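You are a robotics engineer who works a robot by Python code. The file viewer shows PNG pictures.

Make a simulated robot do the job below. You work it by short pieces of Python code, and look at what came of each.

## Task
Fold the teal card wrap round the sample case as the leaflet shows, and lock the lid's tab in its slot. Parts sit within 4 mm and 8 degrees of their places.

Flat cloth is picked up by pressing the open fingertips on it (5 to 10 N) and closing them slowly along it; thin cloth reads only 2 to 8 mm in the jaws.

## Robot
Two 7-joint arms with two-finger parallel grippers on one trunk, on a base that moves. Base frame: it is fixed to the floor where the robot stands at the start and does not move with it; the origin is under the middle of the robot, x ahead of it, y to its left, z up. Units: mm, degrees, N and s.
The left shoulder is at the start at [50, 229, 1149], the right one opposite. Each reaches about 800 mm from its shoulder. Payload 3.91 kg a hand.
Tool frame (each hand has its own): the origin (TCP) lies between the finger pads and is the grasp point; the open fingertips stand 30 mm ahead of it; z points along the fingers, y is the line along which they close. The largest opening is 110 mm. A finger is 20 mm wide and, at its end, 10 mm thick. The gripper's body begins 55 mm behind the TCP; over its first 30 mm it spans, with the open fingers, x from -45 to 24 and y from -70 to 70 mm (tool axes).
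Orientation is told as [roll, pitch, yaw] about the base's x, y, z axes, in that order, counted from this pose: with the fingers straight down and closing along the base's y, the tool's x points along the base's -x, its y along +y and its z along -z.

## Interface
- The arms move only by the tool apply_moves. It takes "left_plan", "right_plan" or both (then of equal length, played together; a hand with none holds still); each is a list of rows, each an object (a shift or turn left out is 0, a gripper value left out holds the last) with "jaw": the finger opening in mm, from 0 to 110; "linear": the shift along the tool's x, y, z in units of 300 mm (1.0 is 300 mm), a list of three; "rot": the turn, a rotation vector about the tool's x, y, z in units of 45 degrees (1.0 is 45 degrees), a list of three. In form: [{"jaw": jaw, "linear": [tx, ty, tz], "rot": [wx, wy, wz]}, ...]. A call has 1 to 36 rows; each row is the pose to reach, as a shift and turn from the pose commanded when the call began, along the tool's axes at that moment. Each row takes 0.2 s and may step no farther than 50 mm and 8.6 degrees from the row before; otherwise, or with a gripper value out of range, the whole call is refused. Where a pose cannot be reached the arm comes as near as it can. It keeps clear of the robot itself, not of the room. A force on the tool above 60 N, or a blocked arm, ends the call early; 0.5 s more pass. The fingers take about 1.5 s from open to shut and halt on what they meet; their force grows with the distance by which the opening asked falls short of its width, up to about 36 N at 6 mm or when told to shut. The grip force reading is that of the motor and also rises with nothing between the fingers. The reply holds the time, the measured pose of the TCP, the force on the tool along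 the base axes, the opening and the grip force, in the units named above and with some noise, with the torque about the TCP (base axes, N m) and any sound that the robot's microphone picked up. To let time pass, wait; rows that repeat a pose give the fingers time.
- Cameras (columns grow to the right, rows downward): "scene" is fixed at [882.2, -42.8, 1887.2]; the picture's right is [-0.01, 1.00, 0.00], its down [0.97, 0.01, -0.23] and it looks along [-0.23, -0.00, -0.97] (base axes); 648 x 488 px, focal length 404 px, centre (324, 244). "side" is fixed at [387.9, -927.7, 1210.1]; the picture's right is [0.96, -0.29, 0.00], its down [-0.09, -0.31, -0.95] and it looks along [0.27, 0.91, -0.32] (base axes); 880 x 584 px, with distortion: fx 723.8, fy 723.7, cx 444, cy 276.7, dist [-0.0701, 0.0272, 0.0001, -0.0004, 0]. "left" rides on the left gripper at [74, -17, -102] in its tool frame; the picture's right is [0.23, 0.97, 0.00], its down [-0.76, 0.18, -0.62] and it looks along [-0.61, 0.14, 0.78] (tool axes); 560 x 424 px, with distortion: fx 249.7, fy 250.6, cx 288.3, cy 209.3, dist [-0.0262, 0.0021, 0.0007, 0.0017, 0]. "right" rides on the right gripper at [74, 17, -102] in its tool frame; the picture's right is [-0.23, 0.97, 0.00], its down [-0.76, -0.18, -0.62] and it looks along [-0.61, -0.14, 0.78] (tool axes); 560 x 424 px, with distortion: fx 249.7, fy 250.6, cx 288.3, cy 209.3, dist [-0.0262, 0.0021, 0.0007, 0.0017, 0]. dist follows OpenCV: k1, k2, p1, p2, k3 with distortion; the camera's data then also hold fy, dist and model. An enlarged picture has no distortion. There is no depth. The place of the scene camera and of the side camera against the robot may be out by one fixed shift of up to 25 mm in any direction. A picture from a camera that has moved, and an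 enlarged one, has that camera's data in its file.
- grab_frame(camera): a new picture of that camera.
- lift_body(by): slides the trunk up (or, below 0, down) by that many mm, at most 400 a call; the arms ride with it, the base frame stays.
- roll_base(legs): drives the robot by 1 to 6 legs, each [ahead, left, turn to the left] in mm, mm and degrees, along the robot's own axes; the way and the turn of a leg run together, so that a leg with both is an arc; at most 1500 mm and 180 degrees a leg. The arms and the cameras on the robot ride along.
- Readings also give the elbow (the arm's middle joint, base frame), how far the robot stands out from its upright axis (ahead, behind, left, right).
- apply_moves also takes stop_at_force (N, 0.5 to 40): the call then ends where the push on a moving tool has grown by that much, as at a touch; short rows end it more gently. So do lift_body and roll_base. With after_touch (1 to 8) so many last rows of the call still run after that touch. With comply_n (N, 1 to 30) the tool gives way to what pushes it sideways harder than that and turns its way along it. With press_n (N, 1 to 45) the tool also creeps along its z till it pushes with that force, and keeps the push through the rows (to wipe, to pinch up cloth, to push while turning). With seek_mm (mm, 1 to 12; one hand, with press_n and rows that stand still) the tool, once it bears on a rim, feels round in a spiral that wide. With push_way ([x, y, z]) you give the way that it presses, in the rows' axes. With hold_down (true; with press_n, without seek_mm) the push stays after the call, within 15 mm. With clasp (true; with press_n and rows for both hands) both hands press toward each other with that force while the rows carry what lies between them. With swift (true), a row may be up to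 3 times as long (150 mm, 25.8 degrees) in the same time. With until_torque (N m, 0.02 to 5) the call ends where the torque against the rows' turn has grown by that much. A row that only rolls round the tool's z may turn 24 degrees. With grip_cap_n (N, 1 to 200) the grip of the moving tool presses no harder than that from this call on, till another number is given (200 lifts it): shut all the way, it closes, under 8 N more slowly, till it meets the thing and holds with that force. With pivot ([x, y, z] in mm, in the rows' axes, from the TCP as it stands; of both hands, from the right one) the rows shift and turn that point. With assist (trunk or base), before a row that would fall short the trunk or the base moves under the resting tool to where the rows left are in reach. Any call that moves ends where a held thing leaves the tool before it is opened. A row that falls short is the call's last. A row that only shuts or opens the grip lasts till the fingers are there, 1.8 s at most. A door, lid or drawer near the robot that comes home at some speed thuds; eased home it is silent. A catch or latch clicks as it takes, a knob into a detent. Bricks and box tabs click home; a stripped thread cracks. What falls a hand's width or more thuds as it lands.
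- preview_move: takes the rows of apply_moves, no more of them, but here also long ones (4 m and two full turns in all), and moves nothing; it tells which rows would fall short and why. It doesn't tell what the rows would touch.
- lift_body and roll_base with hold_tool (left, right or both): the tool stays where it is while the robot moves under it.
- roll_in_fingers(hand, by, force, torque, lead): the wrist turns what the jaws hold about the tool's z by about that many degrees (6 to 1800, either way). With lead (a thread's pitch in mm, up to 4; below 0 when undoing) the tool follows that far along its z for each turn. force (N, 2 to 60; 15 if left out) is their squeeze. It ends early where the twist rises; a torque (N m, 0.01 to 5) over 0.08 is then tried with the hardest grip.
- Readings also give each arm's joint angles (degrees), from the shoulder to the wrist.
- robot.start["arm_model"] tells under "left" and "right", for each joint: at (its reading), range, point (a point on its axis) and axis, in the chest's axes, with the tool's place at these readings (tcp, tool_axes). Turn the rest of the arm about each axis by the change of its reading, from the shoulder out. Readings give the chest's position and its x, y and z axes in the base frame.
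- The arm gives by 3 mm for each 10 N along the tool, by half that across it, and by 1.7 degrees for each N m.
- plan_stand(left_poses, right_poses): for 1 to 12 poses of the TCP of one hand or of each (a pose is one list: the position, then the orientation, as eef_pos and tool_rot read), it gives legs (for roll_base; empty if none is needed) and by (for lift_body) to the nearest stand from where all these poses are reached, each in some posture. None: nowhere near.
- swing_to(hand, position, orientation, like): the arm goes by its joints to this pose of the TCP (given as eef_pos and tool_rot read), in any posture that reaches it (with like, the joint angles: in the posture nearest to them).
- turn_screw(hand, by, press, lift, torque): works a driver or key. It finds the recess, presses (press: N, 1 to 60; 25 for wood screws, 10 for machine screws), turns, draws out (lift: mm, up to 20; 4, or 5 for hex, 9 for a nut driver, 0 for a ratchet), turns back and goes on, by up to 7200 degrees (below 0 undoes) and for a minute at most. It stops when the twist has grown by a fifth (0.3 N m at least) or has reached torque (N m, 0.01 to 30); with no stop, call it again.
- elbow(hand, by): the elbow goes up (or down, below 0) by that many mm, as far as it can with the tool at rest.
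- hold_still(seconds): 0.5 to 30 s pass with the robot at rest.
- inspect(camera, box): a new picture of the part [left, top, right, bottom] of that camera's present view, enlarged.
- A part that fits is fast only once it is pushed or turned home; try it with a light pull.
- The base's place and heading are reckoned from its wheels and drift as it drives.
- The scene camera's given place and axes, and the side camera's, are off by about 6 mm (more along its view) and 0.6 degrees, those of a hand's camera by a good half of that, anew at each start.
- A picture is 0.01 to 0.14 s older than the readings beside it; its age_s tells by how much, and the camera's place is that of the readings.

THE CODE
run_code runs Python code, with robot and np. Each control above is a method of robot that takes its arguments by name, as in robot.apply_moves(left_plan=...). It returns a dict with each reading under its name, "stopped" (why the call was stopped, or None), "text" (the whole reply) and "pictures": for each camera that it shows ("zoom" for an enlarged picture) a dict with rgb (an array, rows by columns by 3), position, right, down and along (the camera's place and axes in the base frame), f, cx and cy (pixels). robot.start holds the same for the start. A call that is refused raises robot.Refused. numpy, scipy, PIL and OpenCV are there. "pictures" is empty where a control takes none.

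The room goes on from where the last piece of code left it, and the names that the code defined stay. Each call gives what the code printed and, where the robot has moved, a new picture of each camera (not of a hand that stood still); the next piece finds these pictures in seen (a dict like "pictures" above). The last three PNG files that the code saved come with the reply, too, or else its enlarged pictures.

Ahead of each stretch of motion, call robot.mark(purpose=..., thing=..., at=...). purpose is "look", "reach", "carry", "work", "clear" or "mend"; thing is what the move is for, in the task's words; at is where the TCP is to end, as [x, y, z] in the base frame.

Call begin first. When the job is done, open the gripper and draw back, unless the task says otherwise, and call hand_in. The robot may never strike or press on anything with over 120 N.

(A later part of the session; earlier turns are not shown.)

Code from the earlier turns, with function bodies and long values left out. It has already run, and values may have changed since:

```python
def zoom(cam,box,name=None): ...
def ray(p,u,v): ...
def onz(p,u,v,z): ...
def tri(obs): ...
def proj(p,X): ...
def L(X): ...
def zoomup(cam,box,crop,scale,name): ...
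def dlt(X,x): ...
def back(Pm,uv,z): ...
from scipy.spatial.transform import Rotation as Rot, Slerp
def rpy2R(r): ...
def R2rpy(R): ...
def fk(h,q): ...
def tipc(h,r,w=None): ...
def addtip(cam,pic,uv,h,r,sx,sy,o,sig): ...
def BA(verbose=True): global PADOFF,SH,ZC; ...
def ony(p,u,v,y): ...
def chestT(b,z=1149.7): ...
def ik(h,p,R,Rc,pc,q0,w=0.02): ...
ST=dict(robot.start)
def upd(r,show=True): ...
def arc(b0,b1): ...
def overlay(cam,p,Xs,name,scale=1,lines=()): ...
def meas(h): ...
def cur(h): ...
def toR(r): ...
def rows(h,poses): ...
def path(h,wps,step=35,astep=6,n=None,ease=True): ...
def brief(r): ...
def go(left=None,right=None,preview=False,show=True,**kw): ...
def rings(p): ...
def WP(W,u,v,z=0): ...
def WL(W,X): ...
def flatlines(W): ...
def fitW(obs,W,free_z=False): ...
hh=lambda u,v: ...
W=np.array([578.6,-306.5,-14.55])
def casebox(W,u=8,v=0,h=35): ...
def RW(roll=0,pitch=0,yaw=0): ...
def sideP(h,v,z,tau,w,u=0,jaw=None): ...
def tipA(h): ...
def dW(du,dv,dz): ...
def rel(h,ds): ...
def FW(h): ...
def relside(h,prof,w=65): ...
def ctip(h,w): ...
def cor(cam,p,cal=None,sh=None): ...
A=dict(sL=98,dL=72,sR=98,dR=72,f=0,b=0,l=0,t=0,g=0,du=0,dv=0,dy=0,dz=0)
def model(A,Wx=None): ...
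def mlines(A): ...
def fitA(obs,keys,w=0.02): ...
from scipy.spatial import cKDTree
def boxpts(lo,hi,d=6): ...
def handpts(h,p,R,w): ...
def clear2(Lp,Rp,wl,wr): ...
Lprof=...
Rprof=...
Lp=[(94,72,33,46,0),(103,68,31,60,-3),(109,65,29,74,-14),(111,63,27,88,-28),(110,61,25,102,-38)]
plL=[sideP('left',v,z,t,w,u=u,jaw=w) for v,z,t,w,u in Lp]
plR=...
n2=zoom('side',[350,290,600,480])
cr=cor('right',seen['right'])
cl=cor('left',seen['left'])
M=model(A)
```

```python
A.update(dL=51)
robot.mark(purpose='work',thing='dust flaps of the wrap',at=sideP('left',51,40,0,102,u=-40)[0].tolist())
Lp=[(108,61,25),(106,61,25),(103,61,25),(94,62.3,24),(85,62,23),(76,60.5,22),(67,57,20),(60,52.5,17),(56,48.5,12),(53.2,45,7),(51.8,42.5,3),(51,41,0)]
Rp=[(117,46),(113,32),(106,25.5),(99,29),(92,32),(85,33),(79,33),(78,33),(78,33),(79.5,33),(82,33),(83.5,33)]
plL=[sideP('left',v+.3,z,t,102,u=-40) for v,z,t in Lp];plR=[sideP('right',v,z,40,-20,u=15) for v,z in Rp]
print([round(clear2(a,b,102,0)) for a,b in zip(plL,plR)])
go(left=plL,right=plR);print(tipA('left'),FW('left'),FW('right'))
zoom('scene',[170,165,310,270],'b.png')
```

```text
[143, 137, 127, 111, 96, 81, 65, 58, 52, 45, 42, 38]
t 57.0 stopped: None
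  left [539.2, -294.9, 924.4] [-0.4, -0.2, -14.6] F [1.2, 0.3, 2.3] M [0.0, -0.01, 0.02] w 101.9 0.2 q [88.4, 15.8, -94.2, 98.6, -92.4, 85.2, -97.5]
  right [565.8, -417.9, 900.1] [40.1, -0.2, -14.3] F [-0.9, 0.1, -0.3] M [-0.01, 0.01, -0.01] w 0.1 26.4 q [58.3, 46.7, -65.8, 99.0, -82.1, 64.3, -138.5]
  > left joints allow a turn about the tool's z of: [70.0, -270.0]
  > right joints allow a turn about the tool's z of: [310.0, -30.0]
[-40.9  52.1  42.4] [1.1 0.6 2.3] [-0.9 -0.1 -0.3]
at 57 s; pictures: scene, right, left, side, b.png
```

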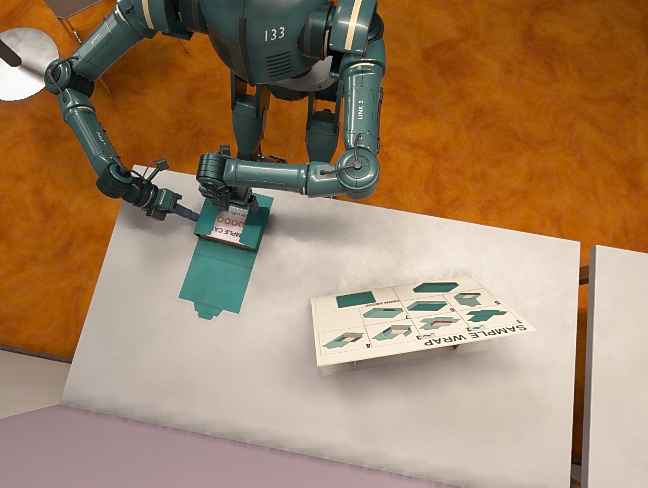

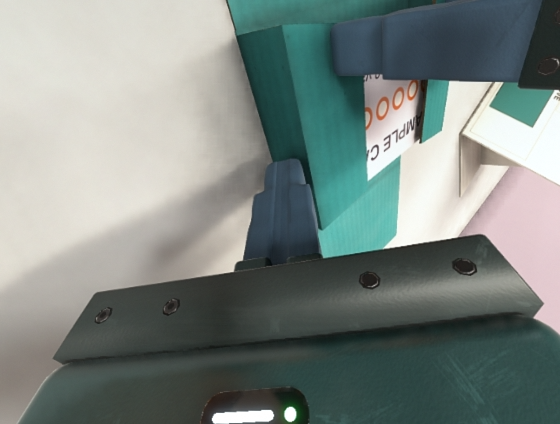

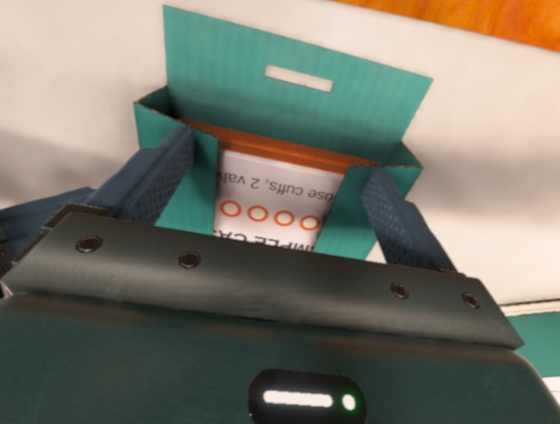

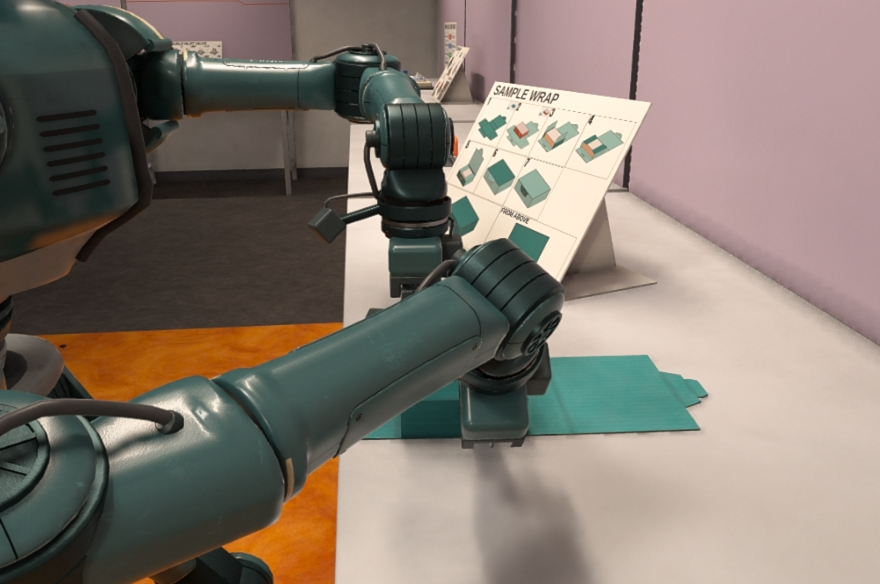

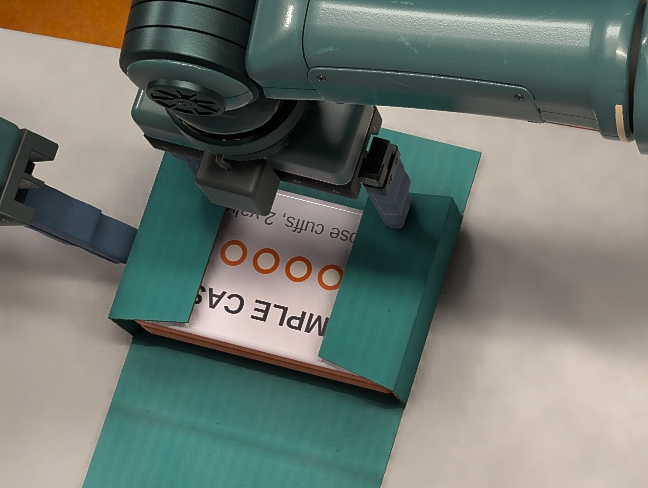

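```python
cr=cor('right',seen['right']);cl=cor('left',seen['left']);n3=zoom('scene',[170,165,310,270]);c3=cor('scene',n3)
fitA([(cr,'topFR',(281,24)),(cr,'dustBR',(368,180)),(cr,'dustBL',(421,142)),(cl,'topFR',(134,102)),(cl,'dustFR',(218,138)),(cl,'topFL',(423,168)),(cl,'dustFL',(349,166)),(cl,'frontL',(433,79)),(cl,'frontR',(163,5)),(c3,'topBR',(109,319)),(c3,'dustBR',(189,322)),(c3,'dustBL',(319,356)),(c3,'topBL',(391,388))],['sL','dL','sR','dR','du','dv','dy'])
M=model(A);print([WL(W,M[k]) for k in('topFL','dustFL','topFR','dustFR')])
overlay('scene',n3,[],'a.png',2,mlines(A))
```

```text
{'sL': 91.7, 'dL': 84.2, 'sR': 88.8, 'dR': 87.5, 'du': 0.6, 'dv': -0.1, 'dy': 0.4} res [ 1.8  0.2 -1.5  6.8  0.2 -0.2  0.9  0.1  0.8 -1.2 -0.  -1.9  0.5 -1.   0.8 -2.   0.3 -1.9  0.4  0.4 -0.9  1.5 -1.1 -0.4  0.7  1.8]
[array([-57.8,  80.5,  39.5]), array([-49.5,  36.3,  42.6]), array([-56.6, -83.5,  39.5]), array([-49. , -39.2,  42.3])]
at 57 s; pictures: a.png
```

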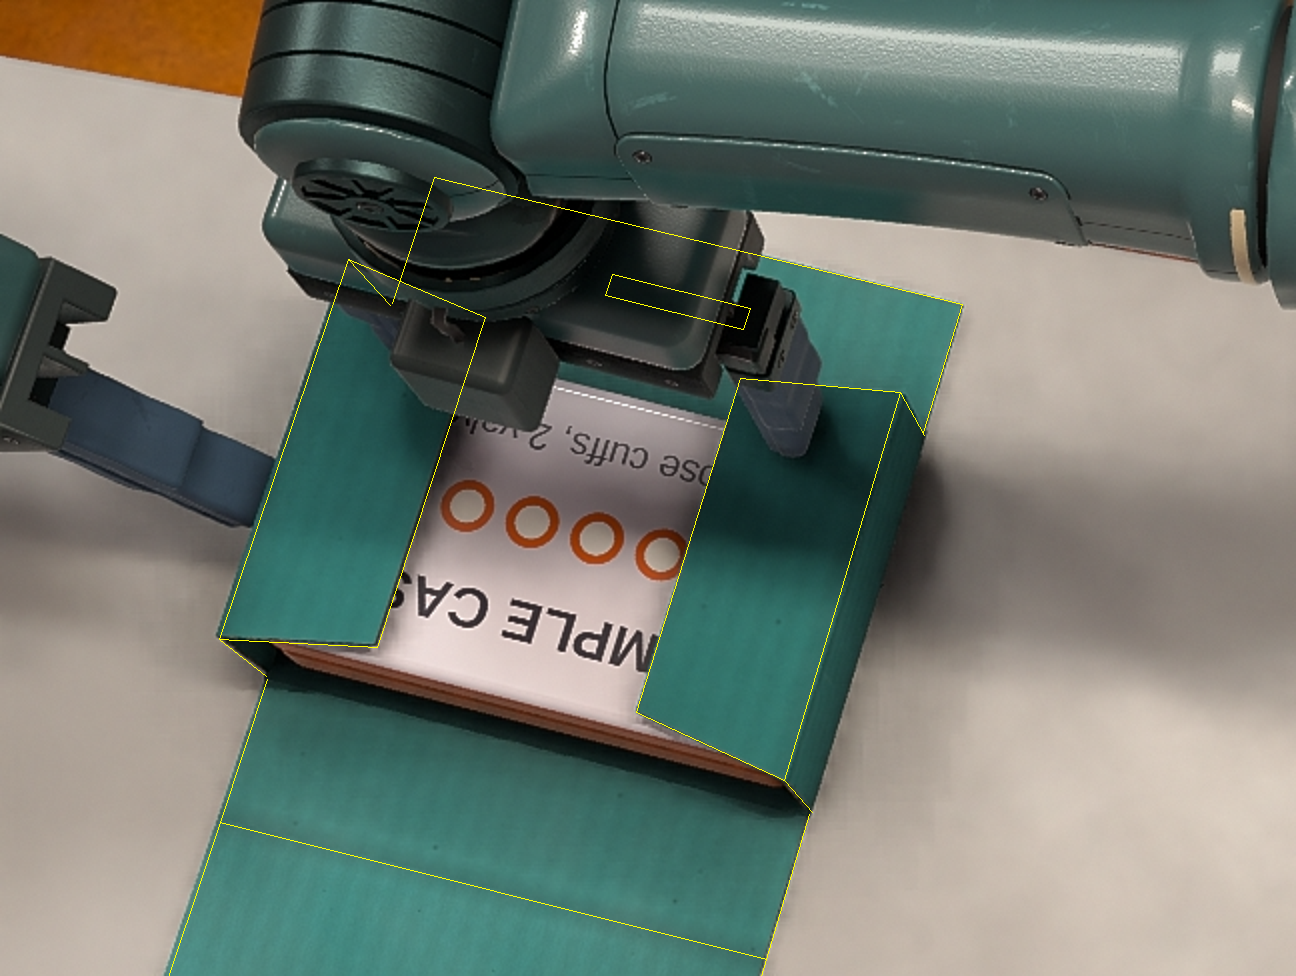

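```python
go(left=rel('left',[(0,0,-2),(0,0,-4),(0,0,-5),(0,0,-5),(0,0,-5)]),press_n=10,hold_down=True,show=False);print(tipA('left'),FW('left'))
def ptP(pt,u,v,z,R,jaw=None): return (WP(W,u,v,z)-R@np.array(pt,float),R,jaw)
def ptM(h,pt): p,R=meas(h);return WL(W,p+R@np.array(pt,float))
FP=(-10,40,30)
robot.mark(purpose='reach',thing='front wall of the wrap',at=ptP(FP,-103,-72,0,RW(-1,1))[0].tolist())
plR=path('right',[(WP(W,-5,-135,54),RW(33,0),20),(WP(W,-70,-140,52),RW(13,0),70),ptP(FP,-103,-80,12,RW(1,1),70),ptP(FP,-104,-72,2,RW(-1,1),70)],step=14,astep=4)
print([round(clear2(meas('left'),b,102,70)) for b in plR])
r=robot.preview_move(right_plan=rows('right',plR));print(r['text'])
if 'every row' in r['text']:
    go(right=plR);print(ptM('right',FP),FW('right'),FW('left'))
    zoom('right',[300,100,460,221],'a.png');zoom('side',[310,370,456,467],'c.png')
```

```text
[-40.4  52.1  38.6] [-1.1  0.3  9.6]
[31, 28, 24, 24, 27, 27, 27, 23, 23, 22, 22, 23]
every row is in reach
t 61.1 stopped: None
  left [539.6, -295.2, 920.1] [0.1, -0.2, -14.6] F [-0.2, -0.1, 9.9] M [0.24, -0.02, 0.03] w 101.9 0.1 q [88.1, 15.5, -94.6, 98.3, -92.8, 85.2, -97.5]
  right [440.3, -386.0, 884.0] [-0.8, 0.7, -14.7] F [-0.1, -0.9, -0.8] M [0.02, 0.0, -0.01] w 69.9 0.0 q [69.1, 38.6, -83.1, 124.1, -106.3, 94.7, -95.5]
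  > right joints allow a turn about the tool's z of: [270.0, -80.0]
[-104.2  -72.1    1.7] [ 0.1 -0.9 -0.8] [-0.2 -0.1  9.9]
at 61 s; pictures: scene, right, left, side, a.png, c.png
```

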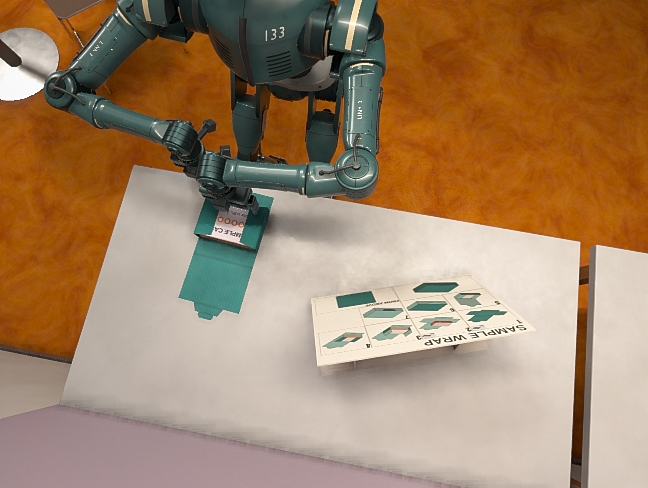

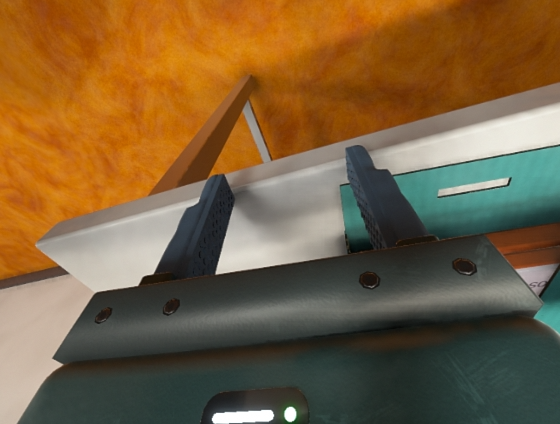

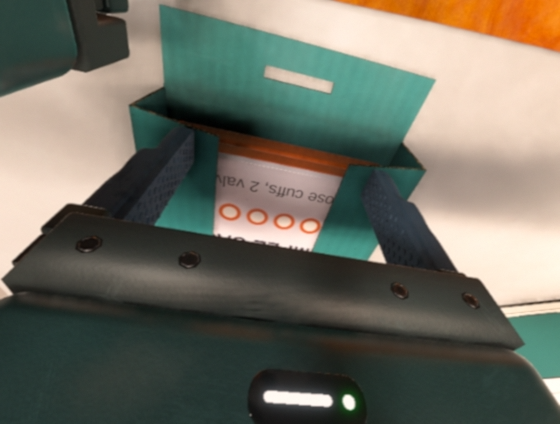

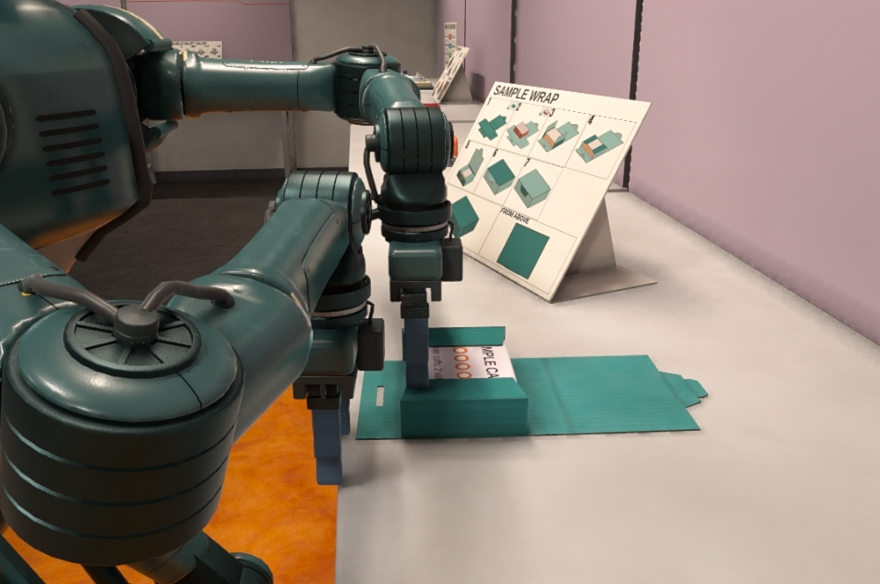

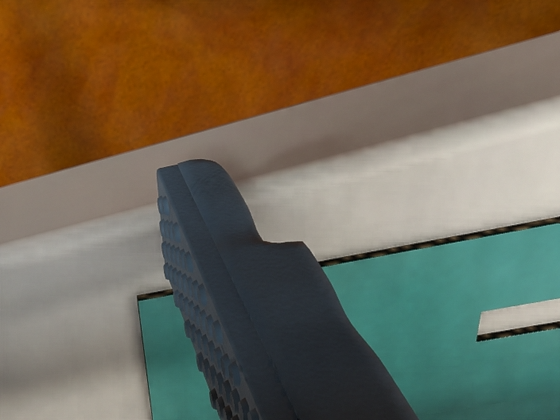

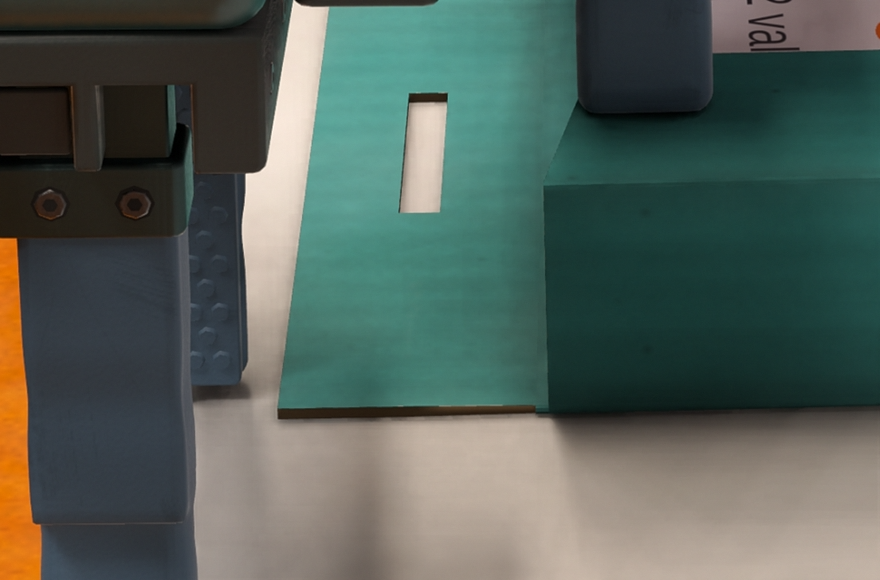

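```python
go(right=rel('right',[(1,0,-2),(2.2,0,-3.2),(3.5,0,-3.2),(5,0,-3.2),(6.3,0,-3.2),(7,0,-3.2)]),press_n=2.5,show=False)
print(ptM('right',FP),ST['right_tool_rot'],FW('right'),ST['right_moment'],FW('left'))
zoom('side',[310,370,456,467],'c.png')
```

```text
[-99.7 -71.9  -1.8] [-0.5, 0.9, -14.3] [-2.3  0.   2.3] [0.15, 0.06, 0.11] [0.4 0.4 9.9]
at 63 s; pictures: scene, right, side, c.png
```

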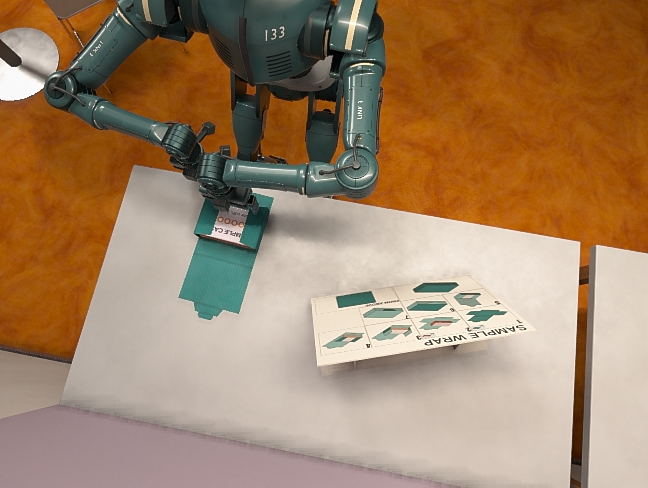

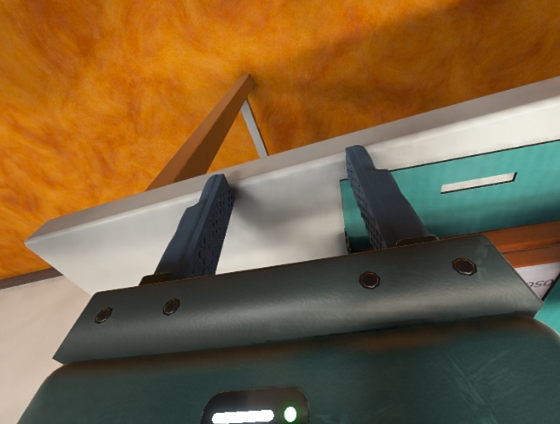

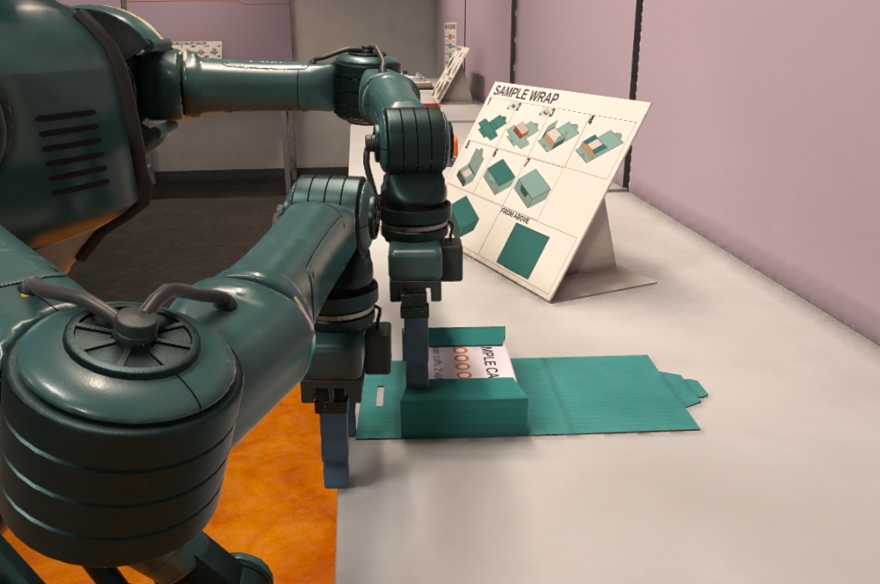

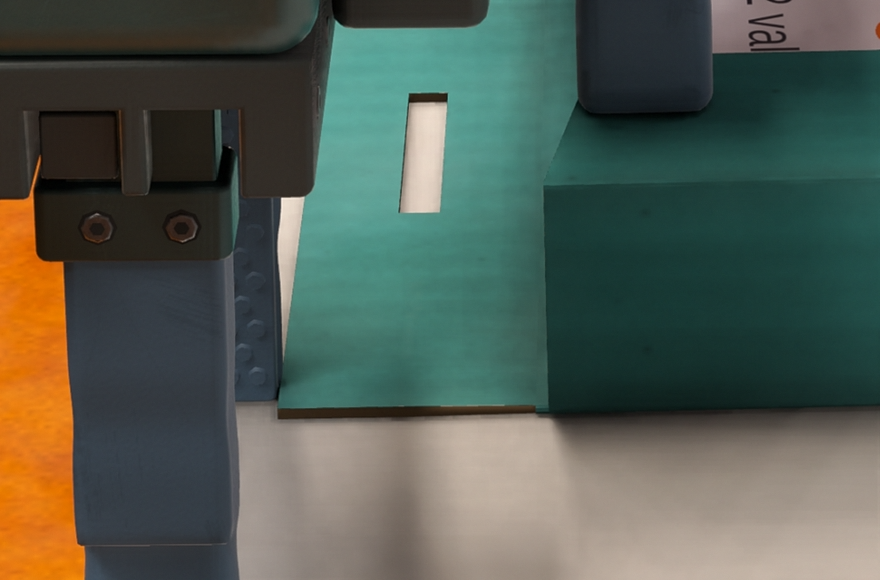

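```python
def relpt(h,pt,prof):
    p,R=cur(h);pt=np.array(pt,float);t=p+R@pt;out=[]
    for a,z,dp in prof:
        R2=Rot.from_rotvec(dW(0,1,0)*np.radians(dp)).as_matrix()@R
        out.append((t+dW(a,0,z)-R2@pt,R2))
    return out
robot.mark(purpose='work',thing='front wall of the wrap',at=ptP(FP,-60,-72,30,RW(0,-25))[0].tolist())
plR=relpt('right',FP,[(1.2,0,0),(2.3,0.2,-0.7),(2.6,2.5,-3.5),(3.1,6,-7.5),(4.0,10,-12),(5.3,14,-16)])
print([round(clear2(meas('left'),b,102,70)) for b in plR])
r=robot.preview_move(right_plan=rows('right',plR));print(r['text'])
if 'every row' in r['text']:
    go(right=plR,show=False);print(ptM('right',FP),ST['right_tool_rot'],FW('right'),ST['right_moment'],FW('left'))
    zoom('side',[310,370,456,467],'c.png')
```

```text
[18, 18, 24, 31, 29, 27]
every row is in reach
[-92.3 -72.7  12.5] [-1.0, -15.2, -14.4] [-0.3 -1.   0. ] [-0.02, 0.0, -0.02] [0.9 0.4 8.4]
at 64 s; pictures: scene, right, side, c.png
```

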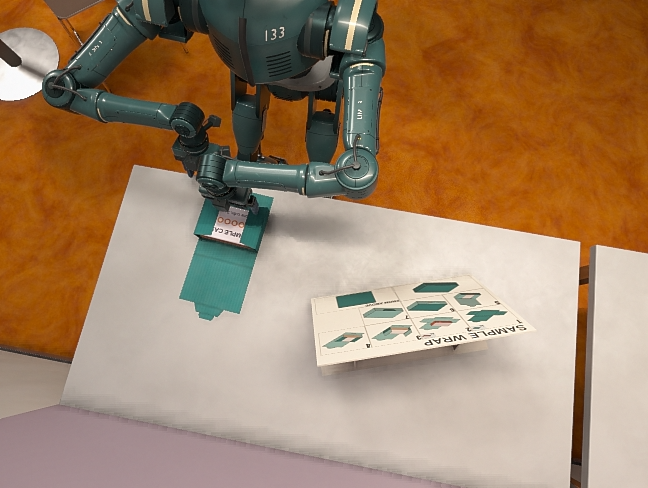

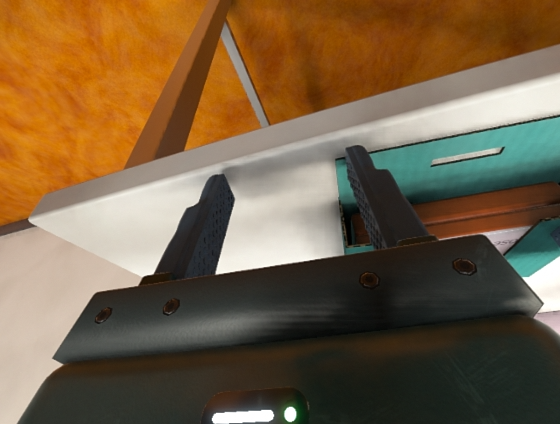

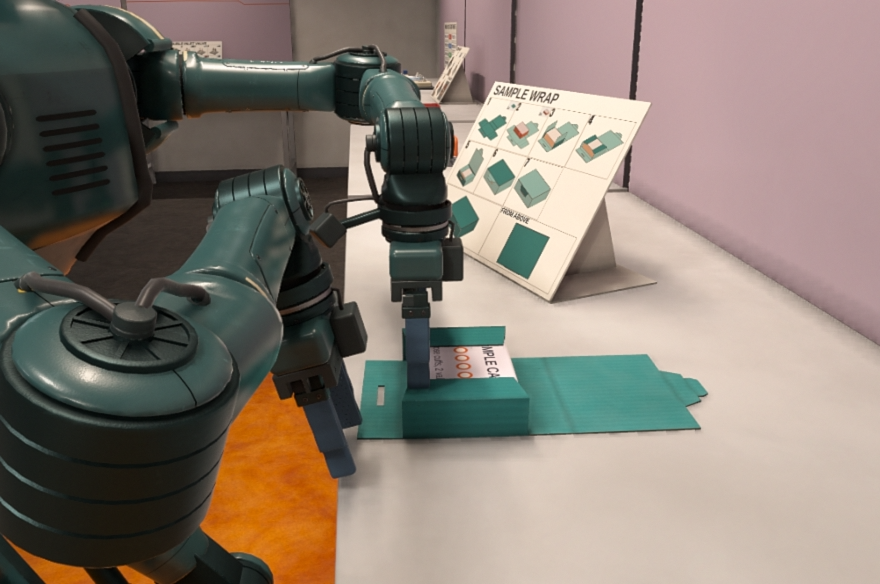

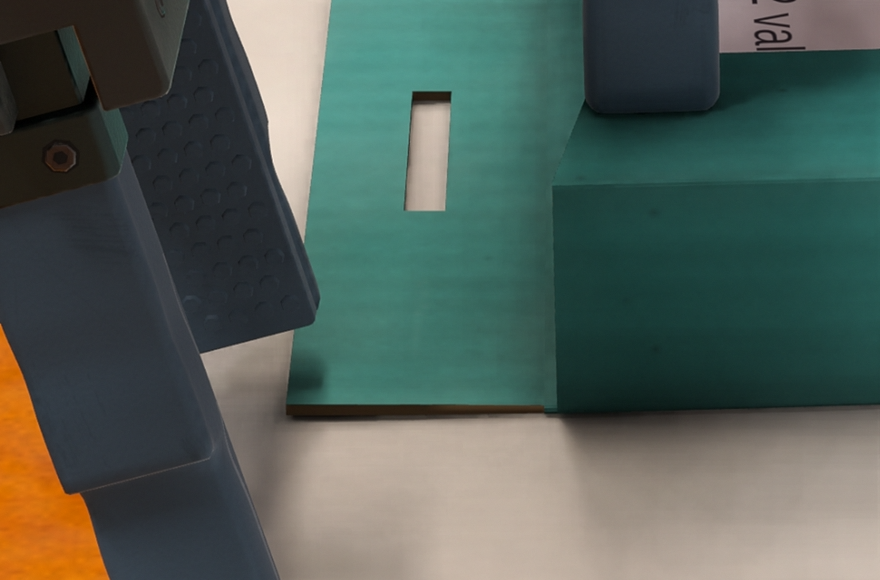

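```python
plL=rel('left',[(-a,0,0) for a in (2,6,10.5,15,19.5,23,25)])
cl_=[round(clear2(a,meas('right'),102,70)) for a in plL];print(cl_)
if min(cl_)>14:
    robot.mark(purpose='mend',thing='teal card wrap',at=plL[-1][0].tolist())
    go(left=plL,press_n=12,hold_down=True);print(tipA('left'),FW('left'))
    n2=zoom('side',[310,300,560,466]);overlay('side',n2,[],'a.png',1,mlines({**A,'du':-23}))
```

```text
[26, 26, 26, 26, 23, 20, 18]
t 66.2 stopped: None
  left [517.1, -291.1, 921.2] [0.1, -0.7, -14.6] F [5.7, -0.7, 10.9] M [0.21, -0.14, -0.1] w 101.9 0.2 q [88.1, 16.2, -94.8, 103.6, -93.7, 85.2, -92.8]
  right [443.9, -387.8, 890.8] [-0.9, -15.1, -14.4] F [-0.4, -1.1, 0.1] M [0.02, 0.0, -0.02] w 69.9 0.0 q [69.6, 39.6, -86.6, 133.2, -123.0, 95.0, -88.1]
  > left joints allow a turn about the tool's z of: [70.0, -270.0]
[-63.   50.5  39.7] [ 5.7  0.8 10.9]
at 66 s; pictures: scene, left, side, a.png
```

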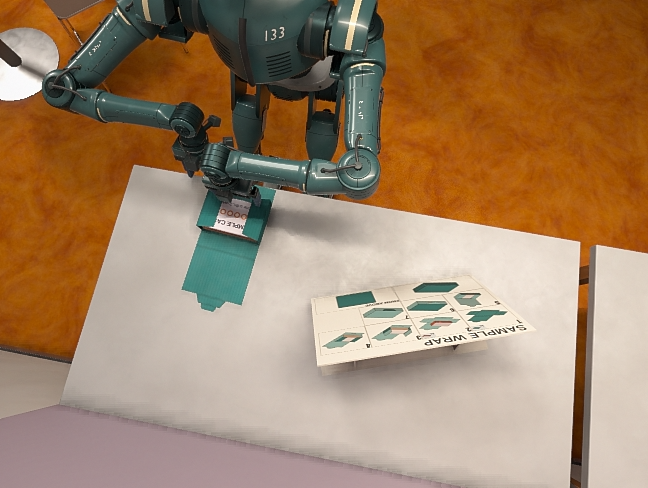

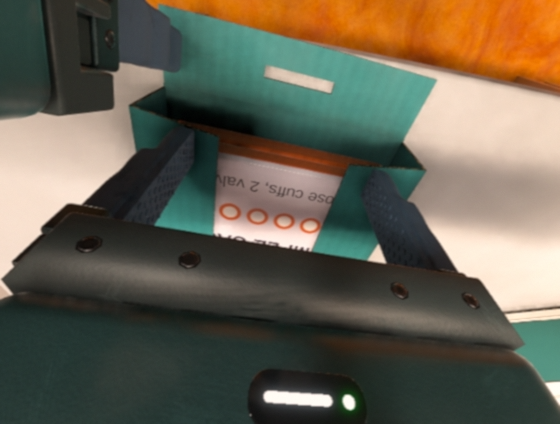

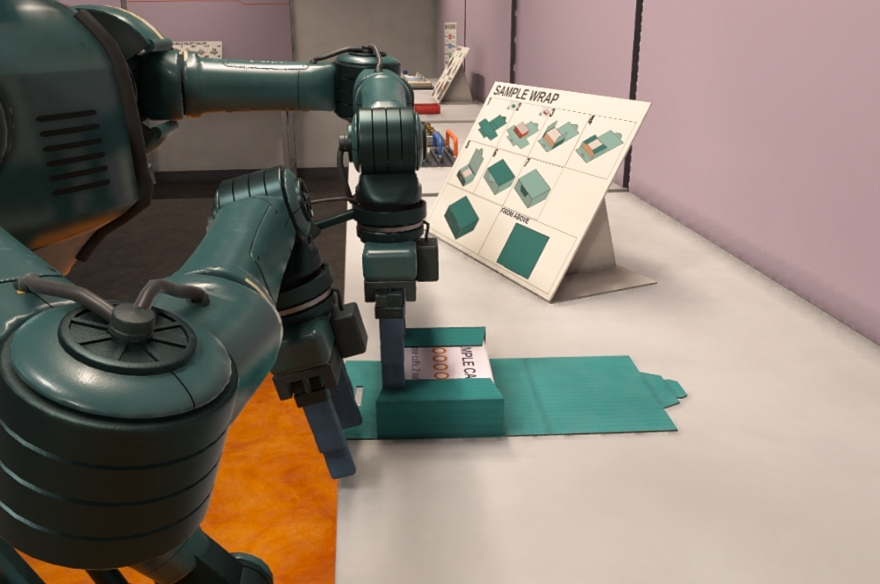

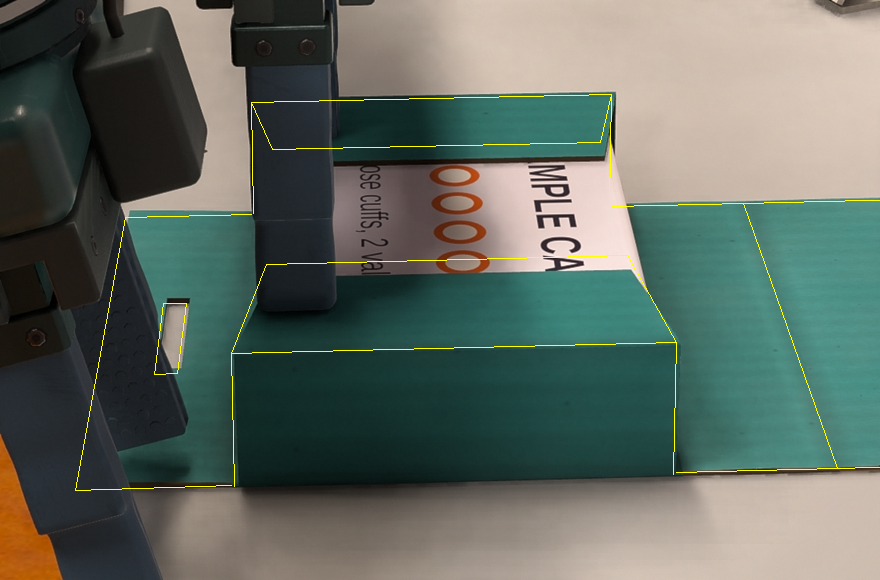

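```python
A.update(du=-23,dL=93,dR=96)
sdc=cor('side',seen['side']);print('table edge',WL(W,onz(sdc,338.5,490,850)),WL(W,onz(sdc,345,300,850)))
robot.mark(purpose='work',thing='front wall of the wrap',at=ptP(FP,-96,-72,29,RW(0,-18))[0].tolist())
Rf=RW(-0.5,-18)
pts_=[(-101,14),(-113,14),(-123,11),(-126.5,3),(-126,-6),(-122,-8.5)]
for a in (0,8,17,27,37,47,57,66):
    pts_.append((-82-39.8*np.cos(np.radians(a))+2.2,-0.8+39.8*np.sin(np.radians(a))-7))
plR=[ptP(FP,u,-73,z,Rf) for u,z in pts_]
cl_=[round(clear2(meas('left'),b,102,70)) for b in plR];print(cl_)
r=robot.preview_move(right_plan=rows('right',plR));print(r['text'])
if 'every row' in r['text'] and min(cl_)>12:
    go(right=plR,show=False);print(ST['stopped'],ptM('right',FP),ST['right_tool_rot'],FW('right'),ST['right_moment'],FW('left'))
    zoom('side',[290,340,466,457],'c.png')
```

```text
table edge [-108.  -157.2   -1.6] [-139.6  280.9   -1.6]
[27, 27, 29, 36, 37, 35, 35, 34, 34, 30, 25, 21, 19, 17]
every row is in reach
None [-94.8 -73.3  28.5] [-0.6, -17.8, -14.5] [-2.5  0.5 -1.1] [-0.01, 0.07, 0.07] [ 3.1 -1.4 13.9]
at 69 s; pictures: scene, right, side, c.png
```

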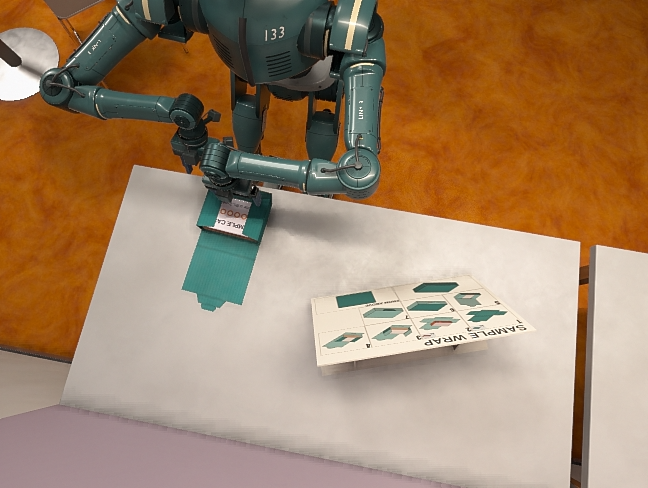

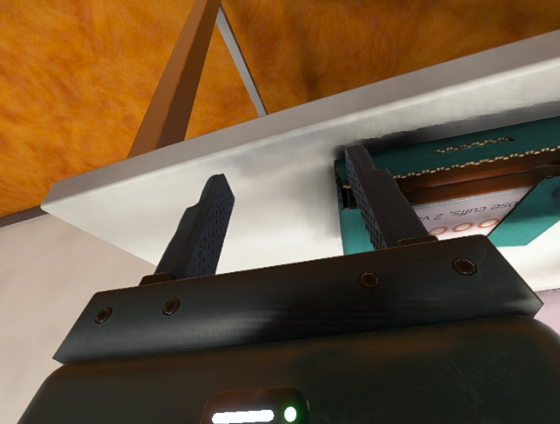

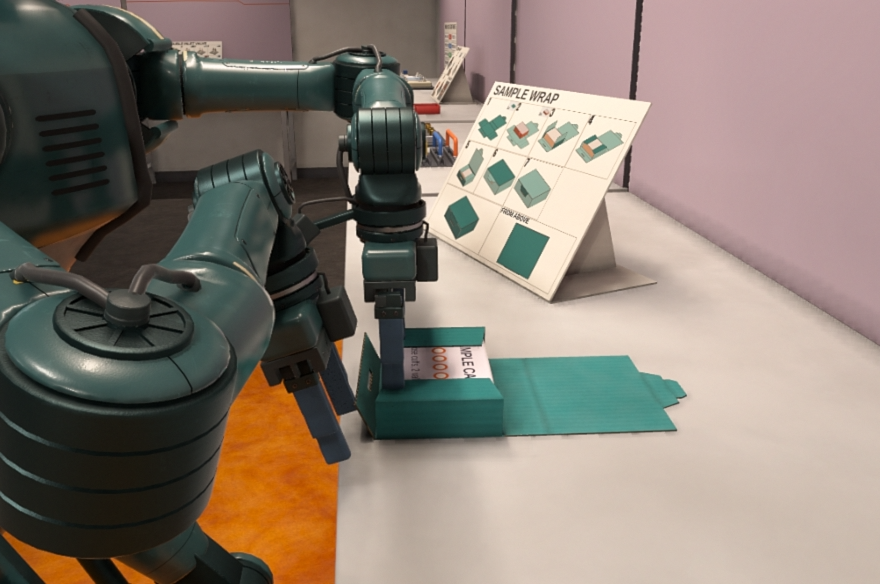

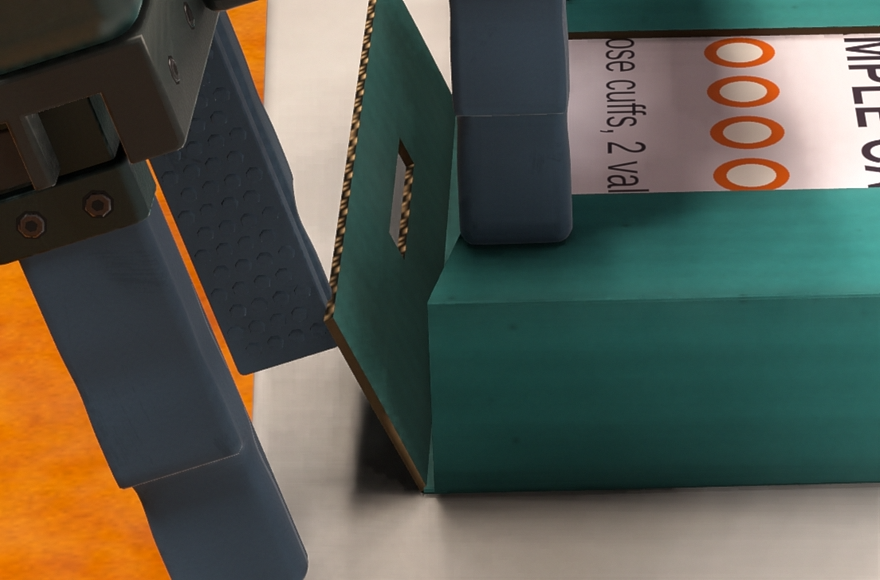

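```python
n4=zoom('side',[290,340,466,457]);c4=cor('side',n4)
A['f']=66;fitA([(c4,'frontR',(328,319)),(c4,'fhR',(426,491)),(c4,'topFR',(429,304))],['f','du','dv'])
robot.mark(purpose='reach',thing="lid's tab",at=WP(W,245,0,31).tolist())
plR=path('right',[ptP(FP,-112,-80,27,RW(0,-17)),ptP(FP,-112,-105,32,RW(0,-14)),(WP(W,-70,-190,75),RW(0,-6,-15)),(WP(W,30,-185,80),RW(0,0,-50)),(WP(W,100,-170,75),RW(0,0,-90))],step=22,astep=6)
cl_=[round(clear2(meas('left'),b,102,70)) for b in plR];print(cl_)
r=robot.preview_move(right_plan=rows('right',plR));print(r['text'])
if 'every row' in r['text'] and min(cl_)>12:
    go(right=plR)
    n4=zoom('side',[290,340,466,457],'c.png');n5=robot.grab_frame(camera='left')['pictures']['left'];overlay('left',n5,[],'a.png',2,mlines({**A,'f':45}))
```

```text
{'f': 65.2, 'du': -22.6, 'dv': -0.6} res [-0.6 -1.4  2.2  0.7 -1.6  0.6]
[25, 38, 41, 45, 54, 57, 57, 49, 37, 30, 43, 51, 65, 82, 97, 108, 117, 117]
every row is in reach
t 73.3 stopped: None
  left [516.8, -290.6, 921.2] [0.0, -0.6, -14.5] F [3.3, -1.6, 10.3] M [0.26, -0.13, -0.01] w 101.8 0.0 q [88.1, 16.2, -94.7, 103.6, -93.6, 85.2, -92.9]
  right [634.7, -497.0, 926.6] [-0.2, -0.2, -104.7] F [-0.1, -0.7, -0.4] M [-0.03, -0.02, -0.01] w 69.9 0.1 q [76.7, 29.5, -73.9, 75.4, -103.6, 96.3, -45.8]
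  > right joints allow a turn about the tool's z of: [220.0, -120.0]
at 73 s; pictures: scene, right, side, c.png, a.png
```

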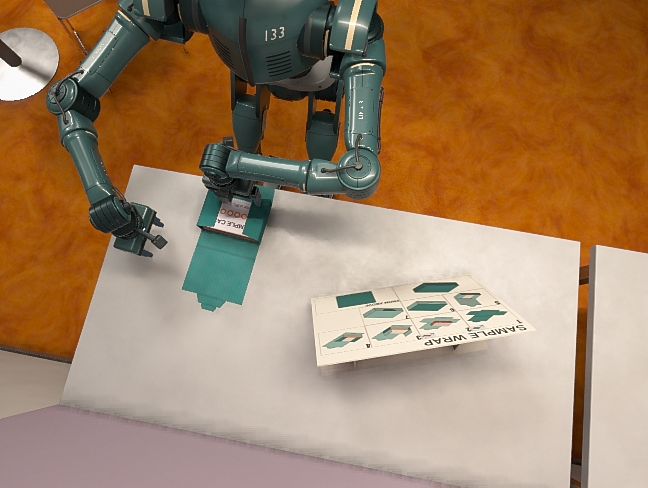

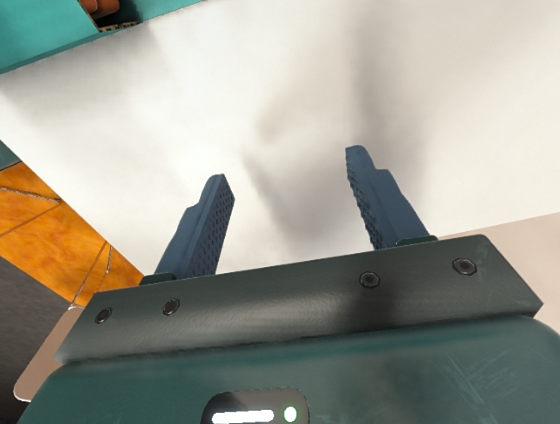

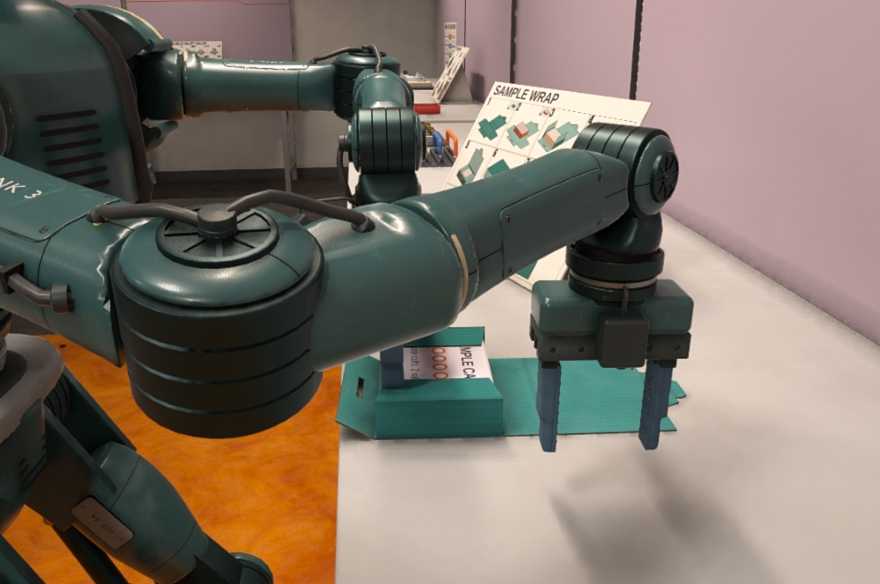

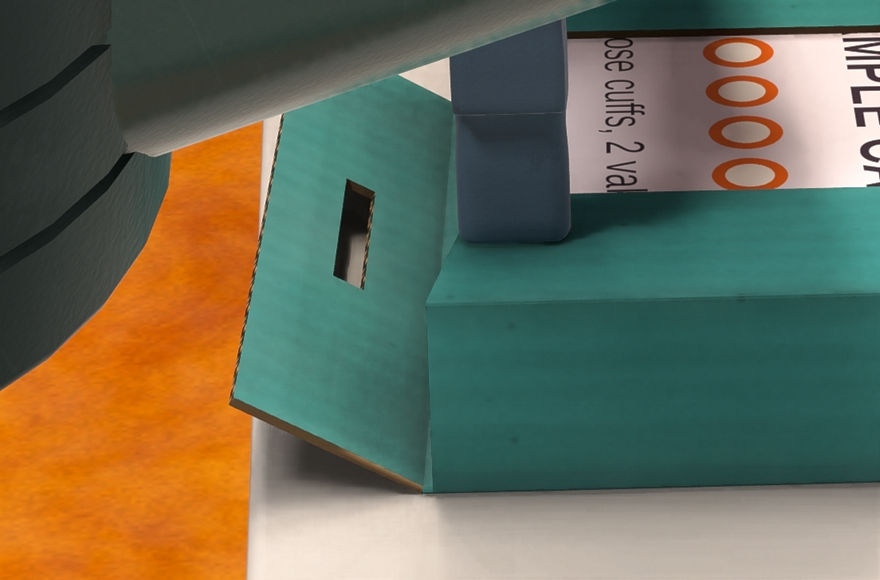

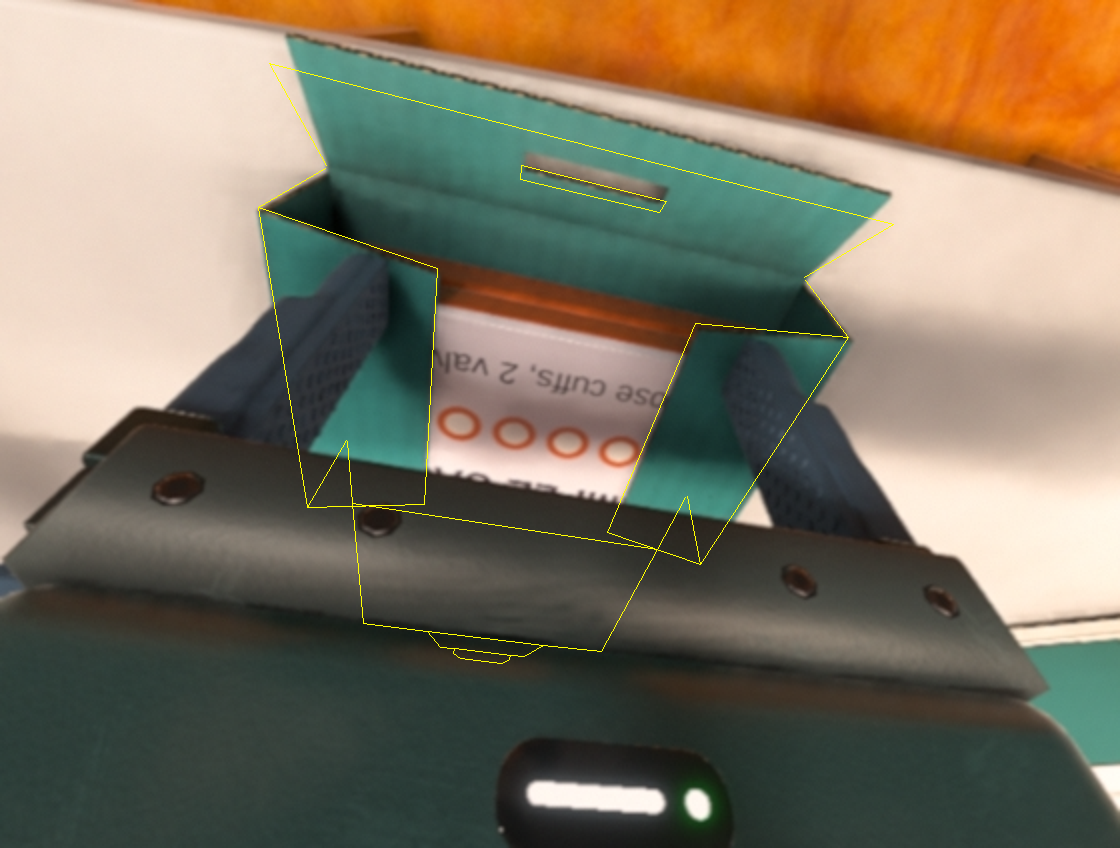

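```python
c4=cor('side',n4);c5=cor('left',n5)
fitA([(c4,'frontR',(230,402)),(c5,'frontR',hh(286,34)),(c5,'frontL',hh(892,193))],['f'])
n6=zoom('scene',[160,245,268,326]);overlay('scene',n6,[],'a.png',2,mlines(A))
```

```text
{'f': 29.7} res [ 1.  -0.4 -1.7 -3.   0.  -1.2]
at 73 s; pictures: a.png
```

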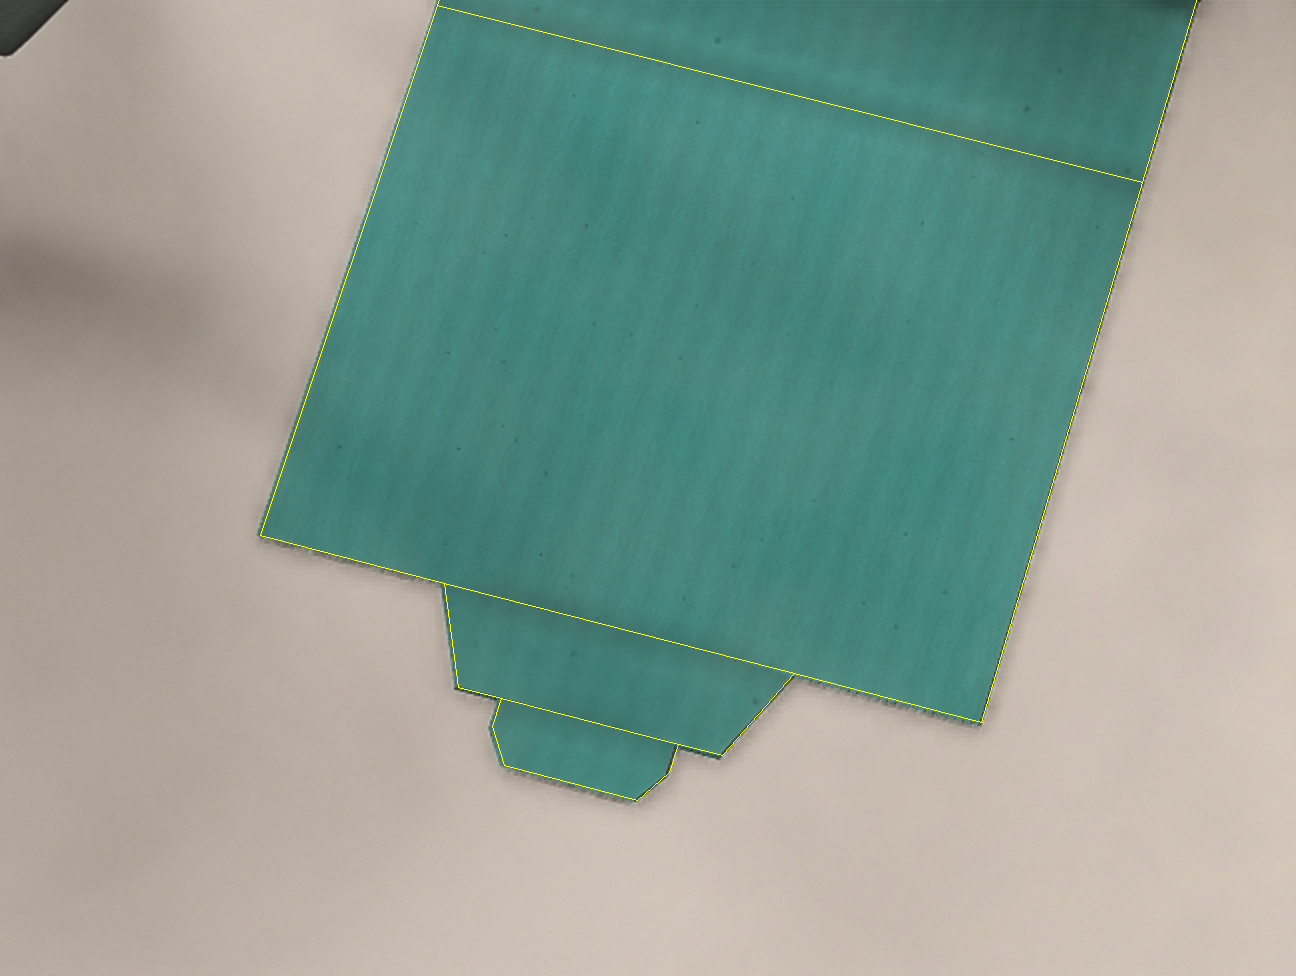

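```python
b0=ST['robot x, y, heading'];d=dW(-35,-20,0);b1=[b0[0]+d[0],b0[1]+d[1],b0[2]+39]
Rc,pc=chestT(b1,1148)
for h,p,R in (('left',*meas('left')),('left',WP(W,-80,0,70),RW(0,-35)),('left',WP(W,-100,30,60),RW(0,-15,25)),('right',*meas('right')),('right',WP(W,249,0,29),RW(0,0,-180)),('right',WP(W,-40,0,75),RW(0,-25,-180))):
    q,e,Ps=ik(h,p,R,Rc,pc,np.array(ST[h+'_joint angles']));print(h,q,round(e,2),WL(W,Ps[3]))
r=upd(robot.roll_base(legs=[arc(b0,b1)],hold_tool='both'),False);brief(r);print(ST['robot x, y, heading']);CMD={'left':None,'right':None}
print(tipA('left'),FW('left'))
n4=zoom('side',[310,300,720,480]);overlay('side',n4,[],'b.png',2,mlines(A));n5=robot.grab_frame(camera='left')['pictures']['left'];overlay('left',n5,[],'a.png',2,mlines(A))
```

```text
left [  82.4  -21.   -90.    71.4  -98.5   82.9 -127.2] 35.98 [-295.9  263.8  259.1]
left [  89.6  -19.6 -102.5   92.4 -126.5   69.9  -97.3] 0.01 [-296.3  273.3  290.1]
left [  88.5  -20.8  -98.5   82.3 -105.5   81.9  -89.2] 0.01 [-294.5  266.4  285.8]
right [ 72.6  90.9 -78.5 104.3 -91.2  84.5 -36.7] 0.01 [ -92.1 -396.4  295.7]
right [  72.6   42.7  -66.6   43.8 -106.9   88.6   38.3] 0.01 [   2.  -171.   232.2]
right [ 73.2  66.8 -78.8 109.7 -72.9  91.7  82. ] 0.02 [ -20.8 -294.2  259.4]
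t 77.9 stopped: None
  left [514.8, -288.1, 920.0] [0.0, -0.3, -14.3] F [1.6, -2.1, 12.6] M [0.15, -0.05, -0.13] w 101.8 0.0 q [86.8, -19.8, -94.0, 67.8, -91.9, 86.0, -122.0]
  right [635.2, -493.6, 927.0] [0.0, -0.1, -104.2] F [-1.2, 0.2, -0.1] M [-0.01, 0.0, 0.01] w 69.9 0.0 q [66.4, 74.9, -67.5, 99.2, -96.0, 90.8, -37.2]
  > cut short: leg 1
[111.1, -198.3, 15.6]
[-66.4  52.7  38.4] [ 2.1 -1.6 12.6]
at 78 s; pictures: scene, right, side, b.png, a.png
```

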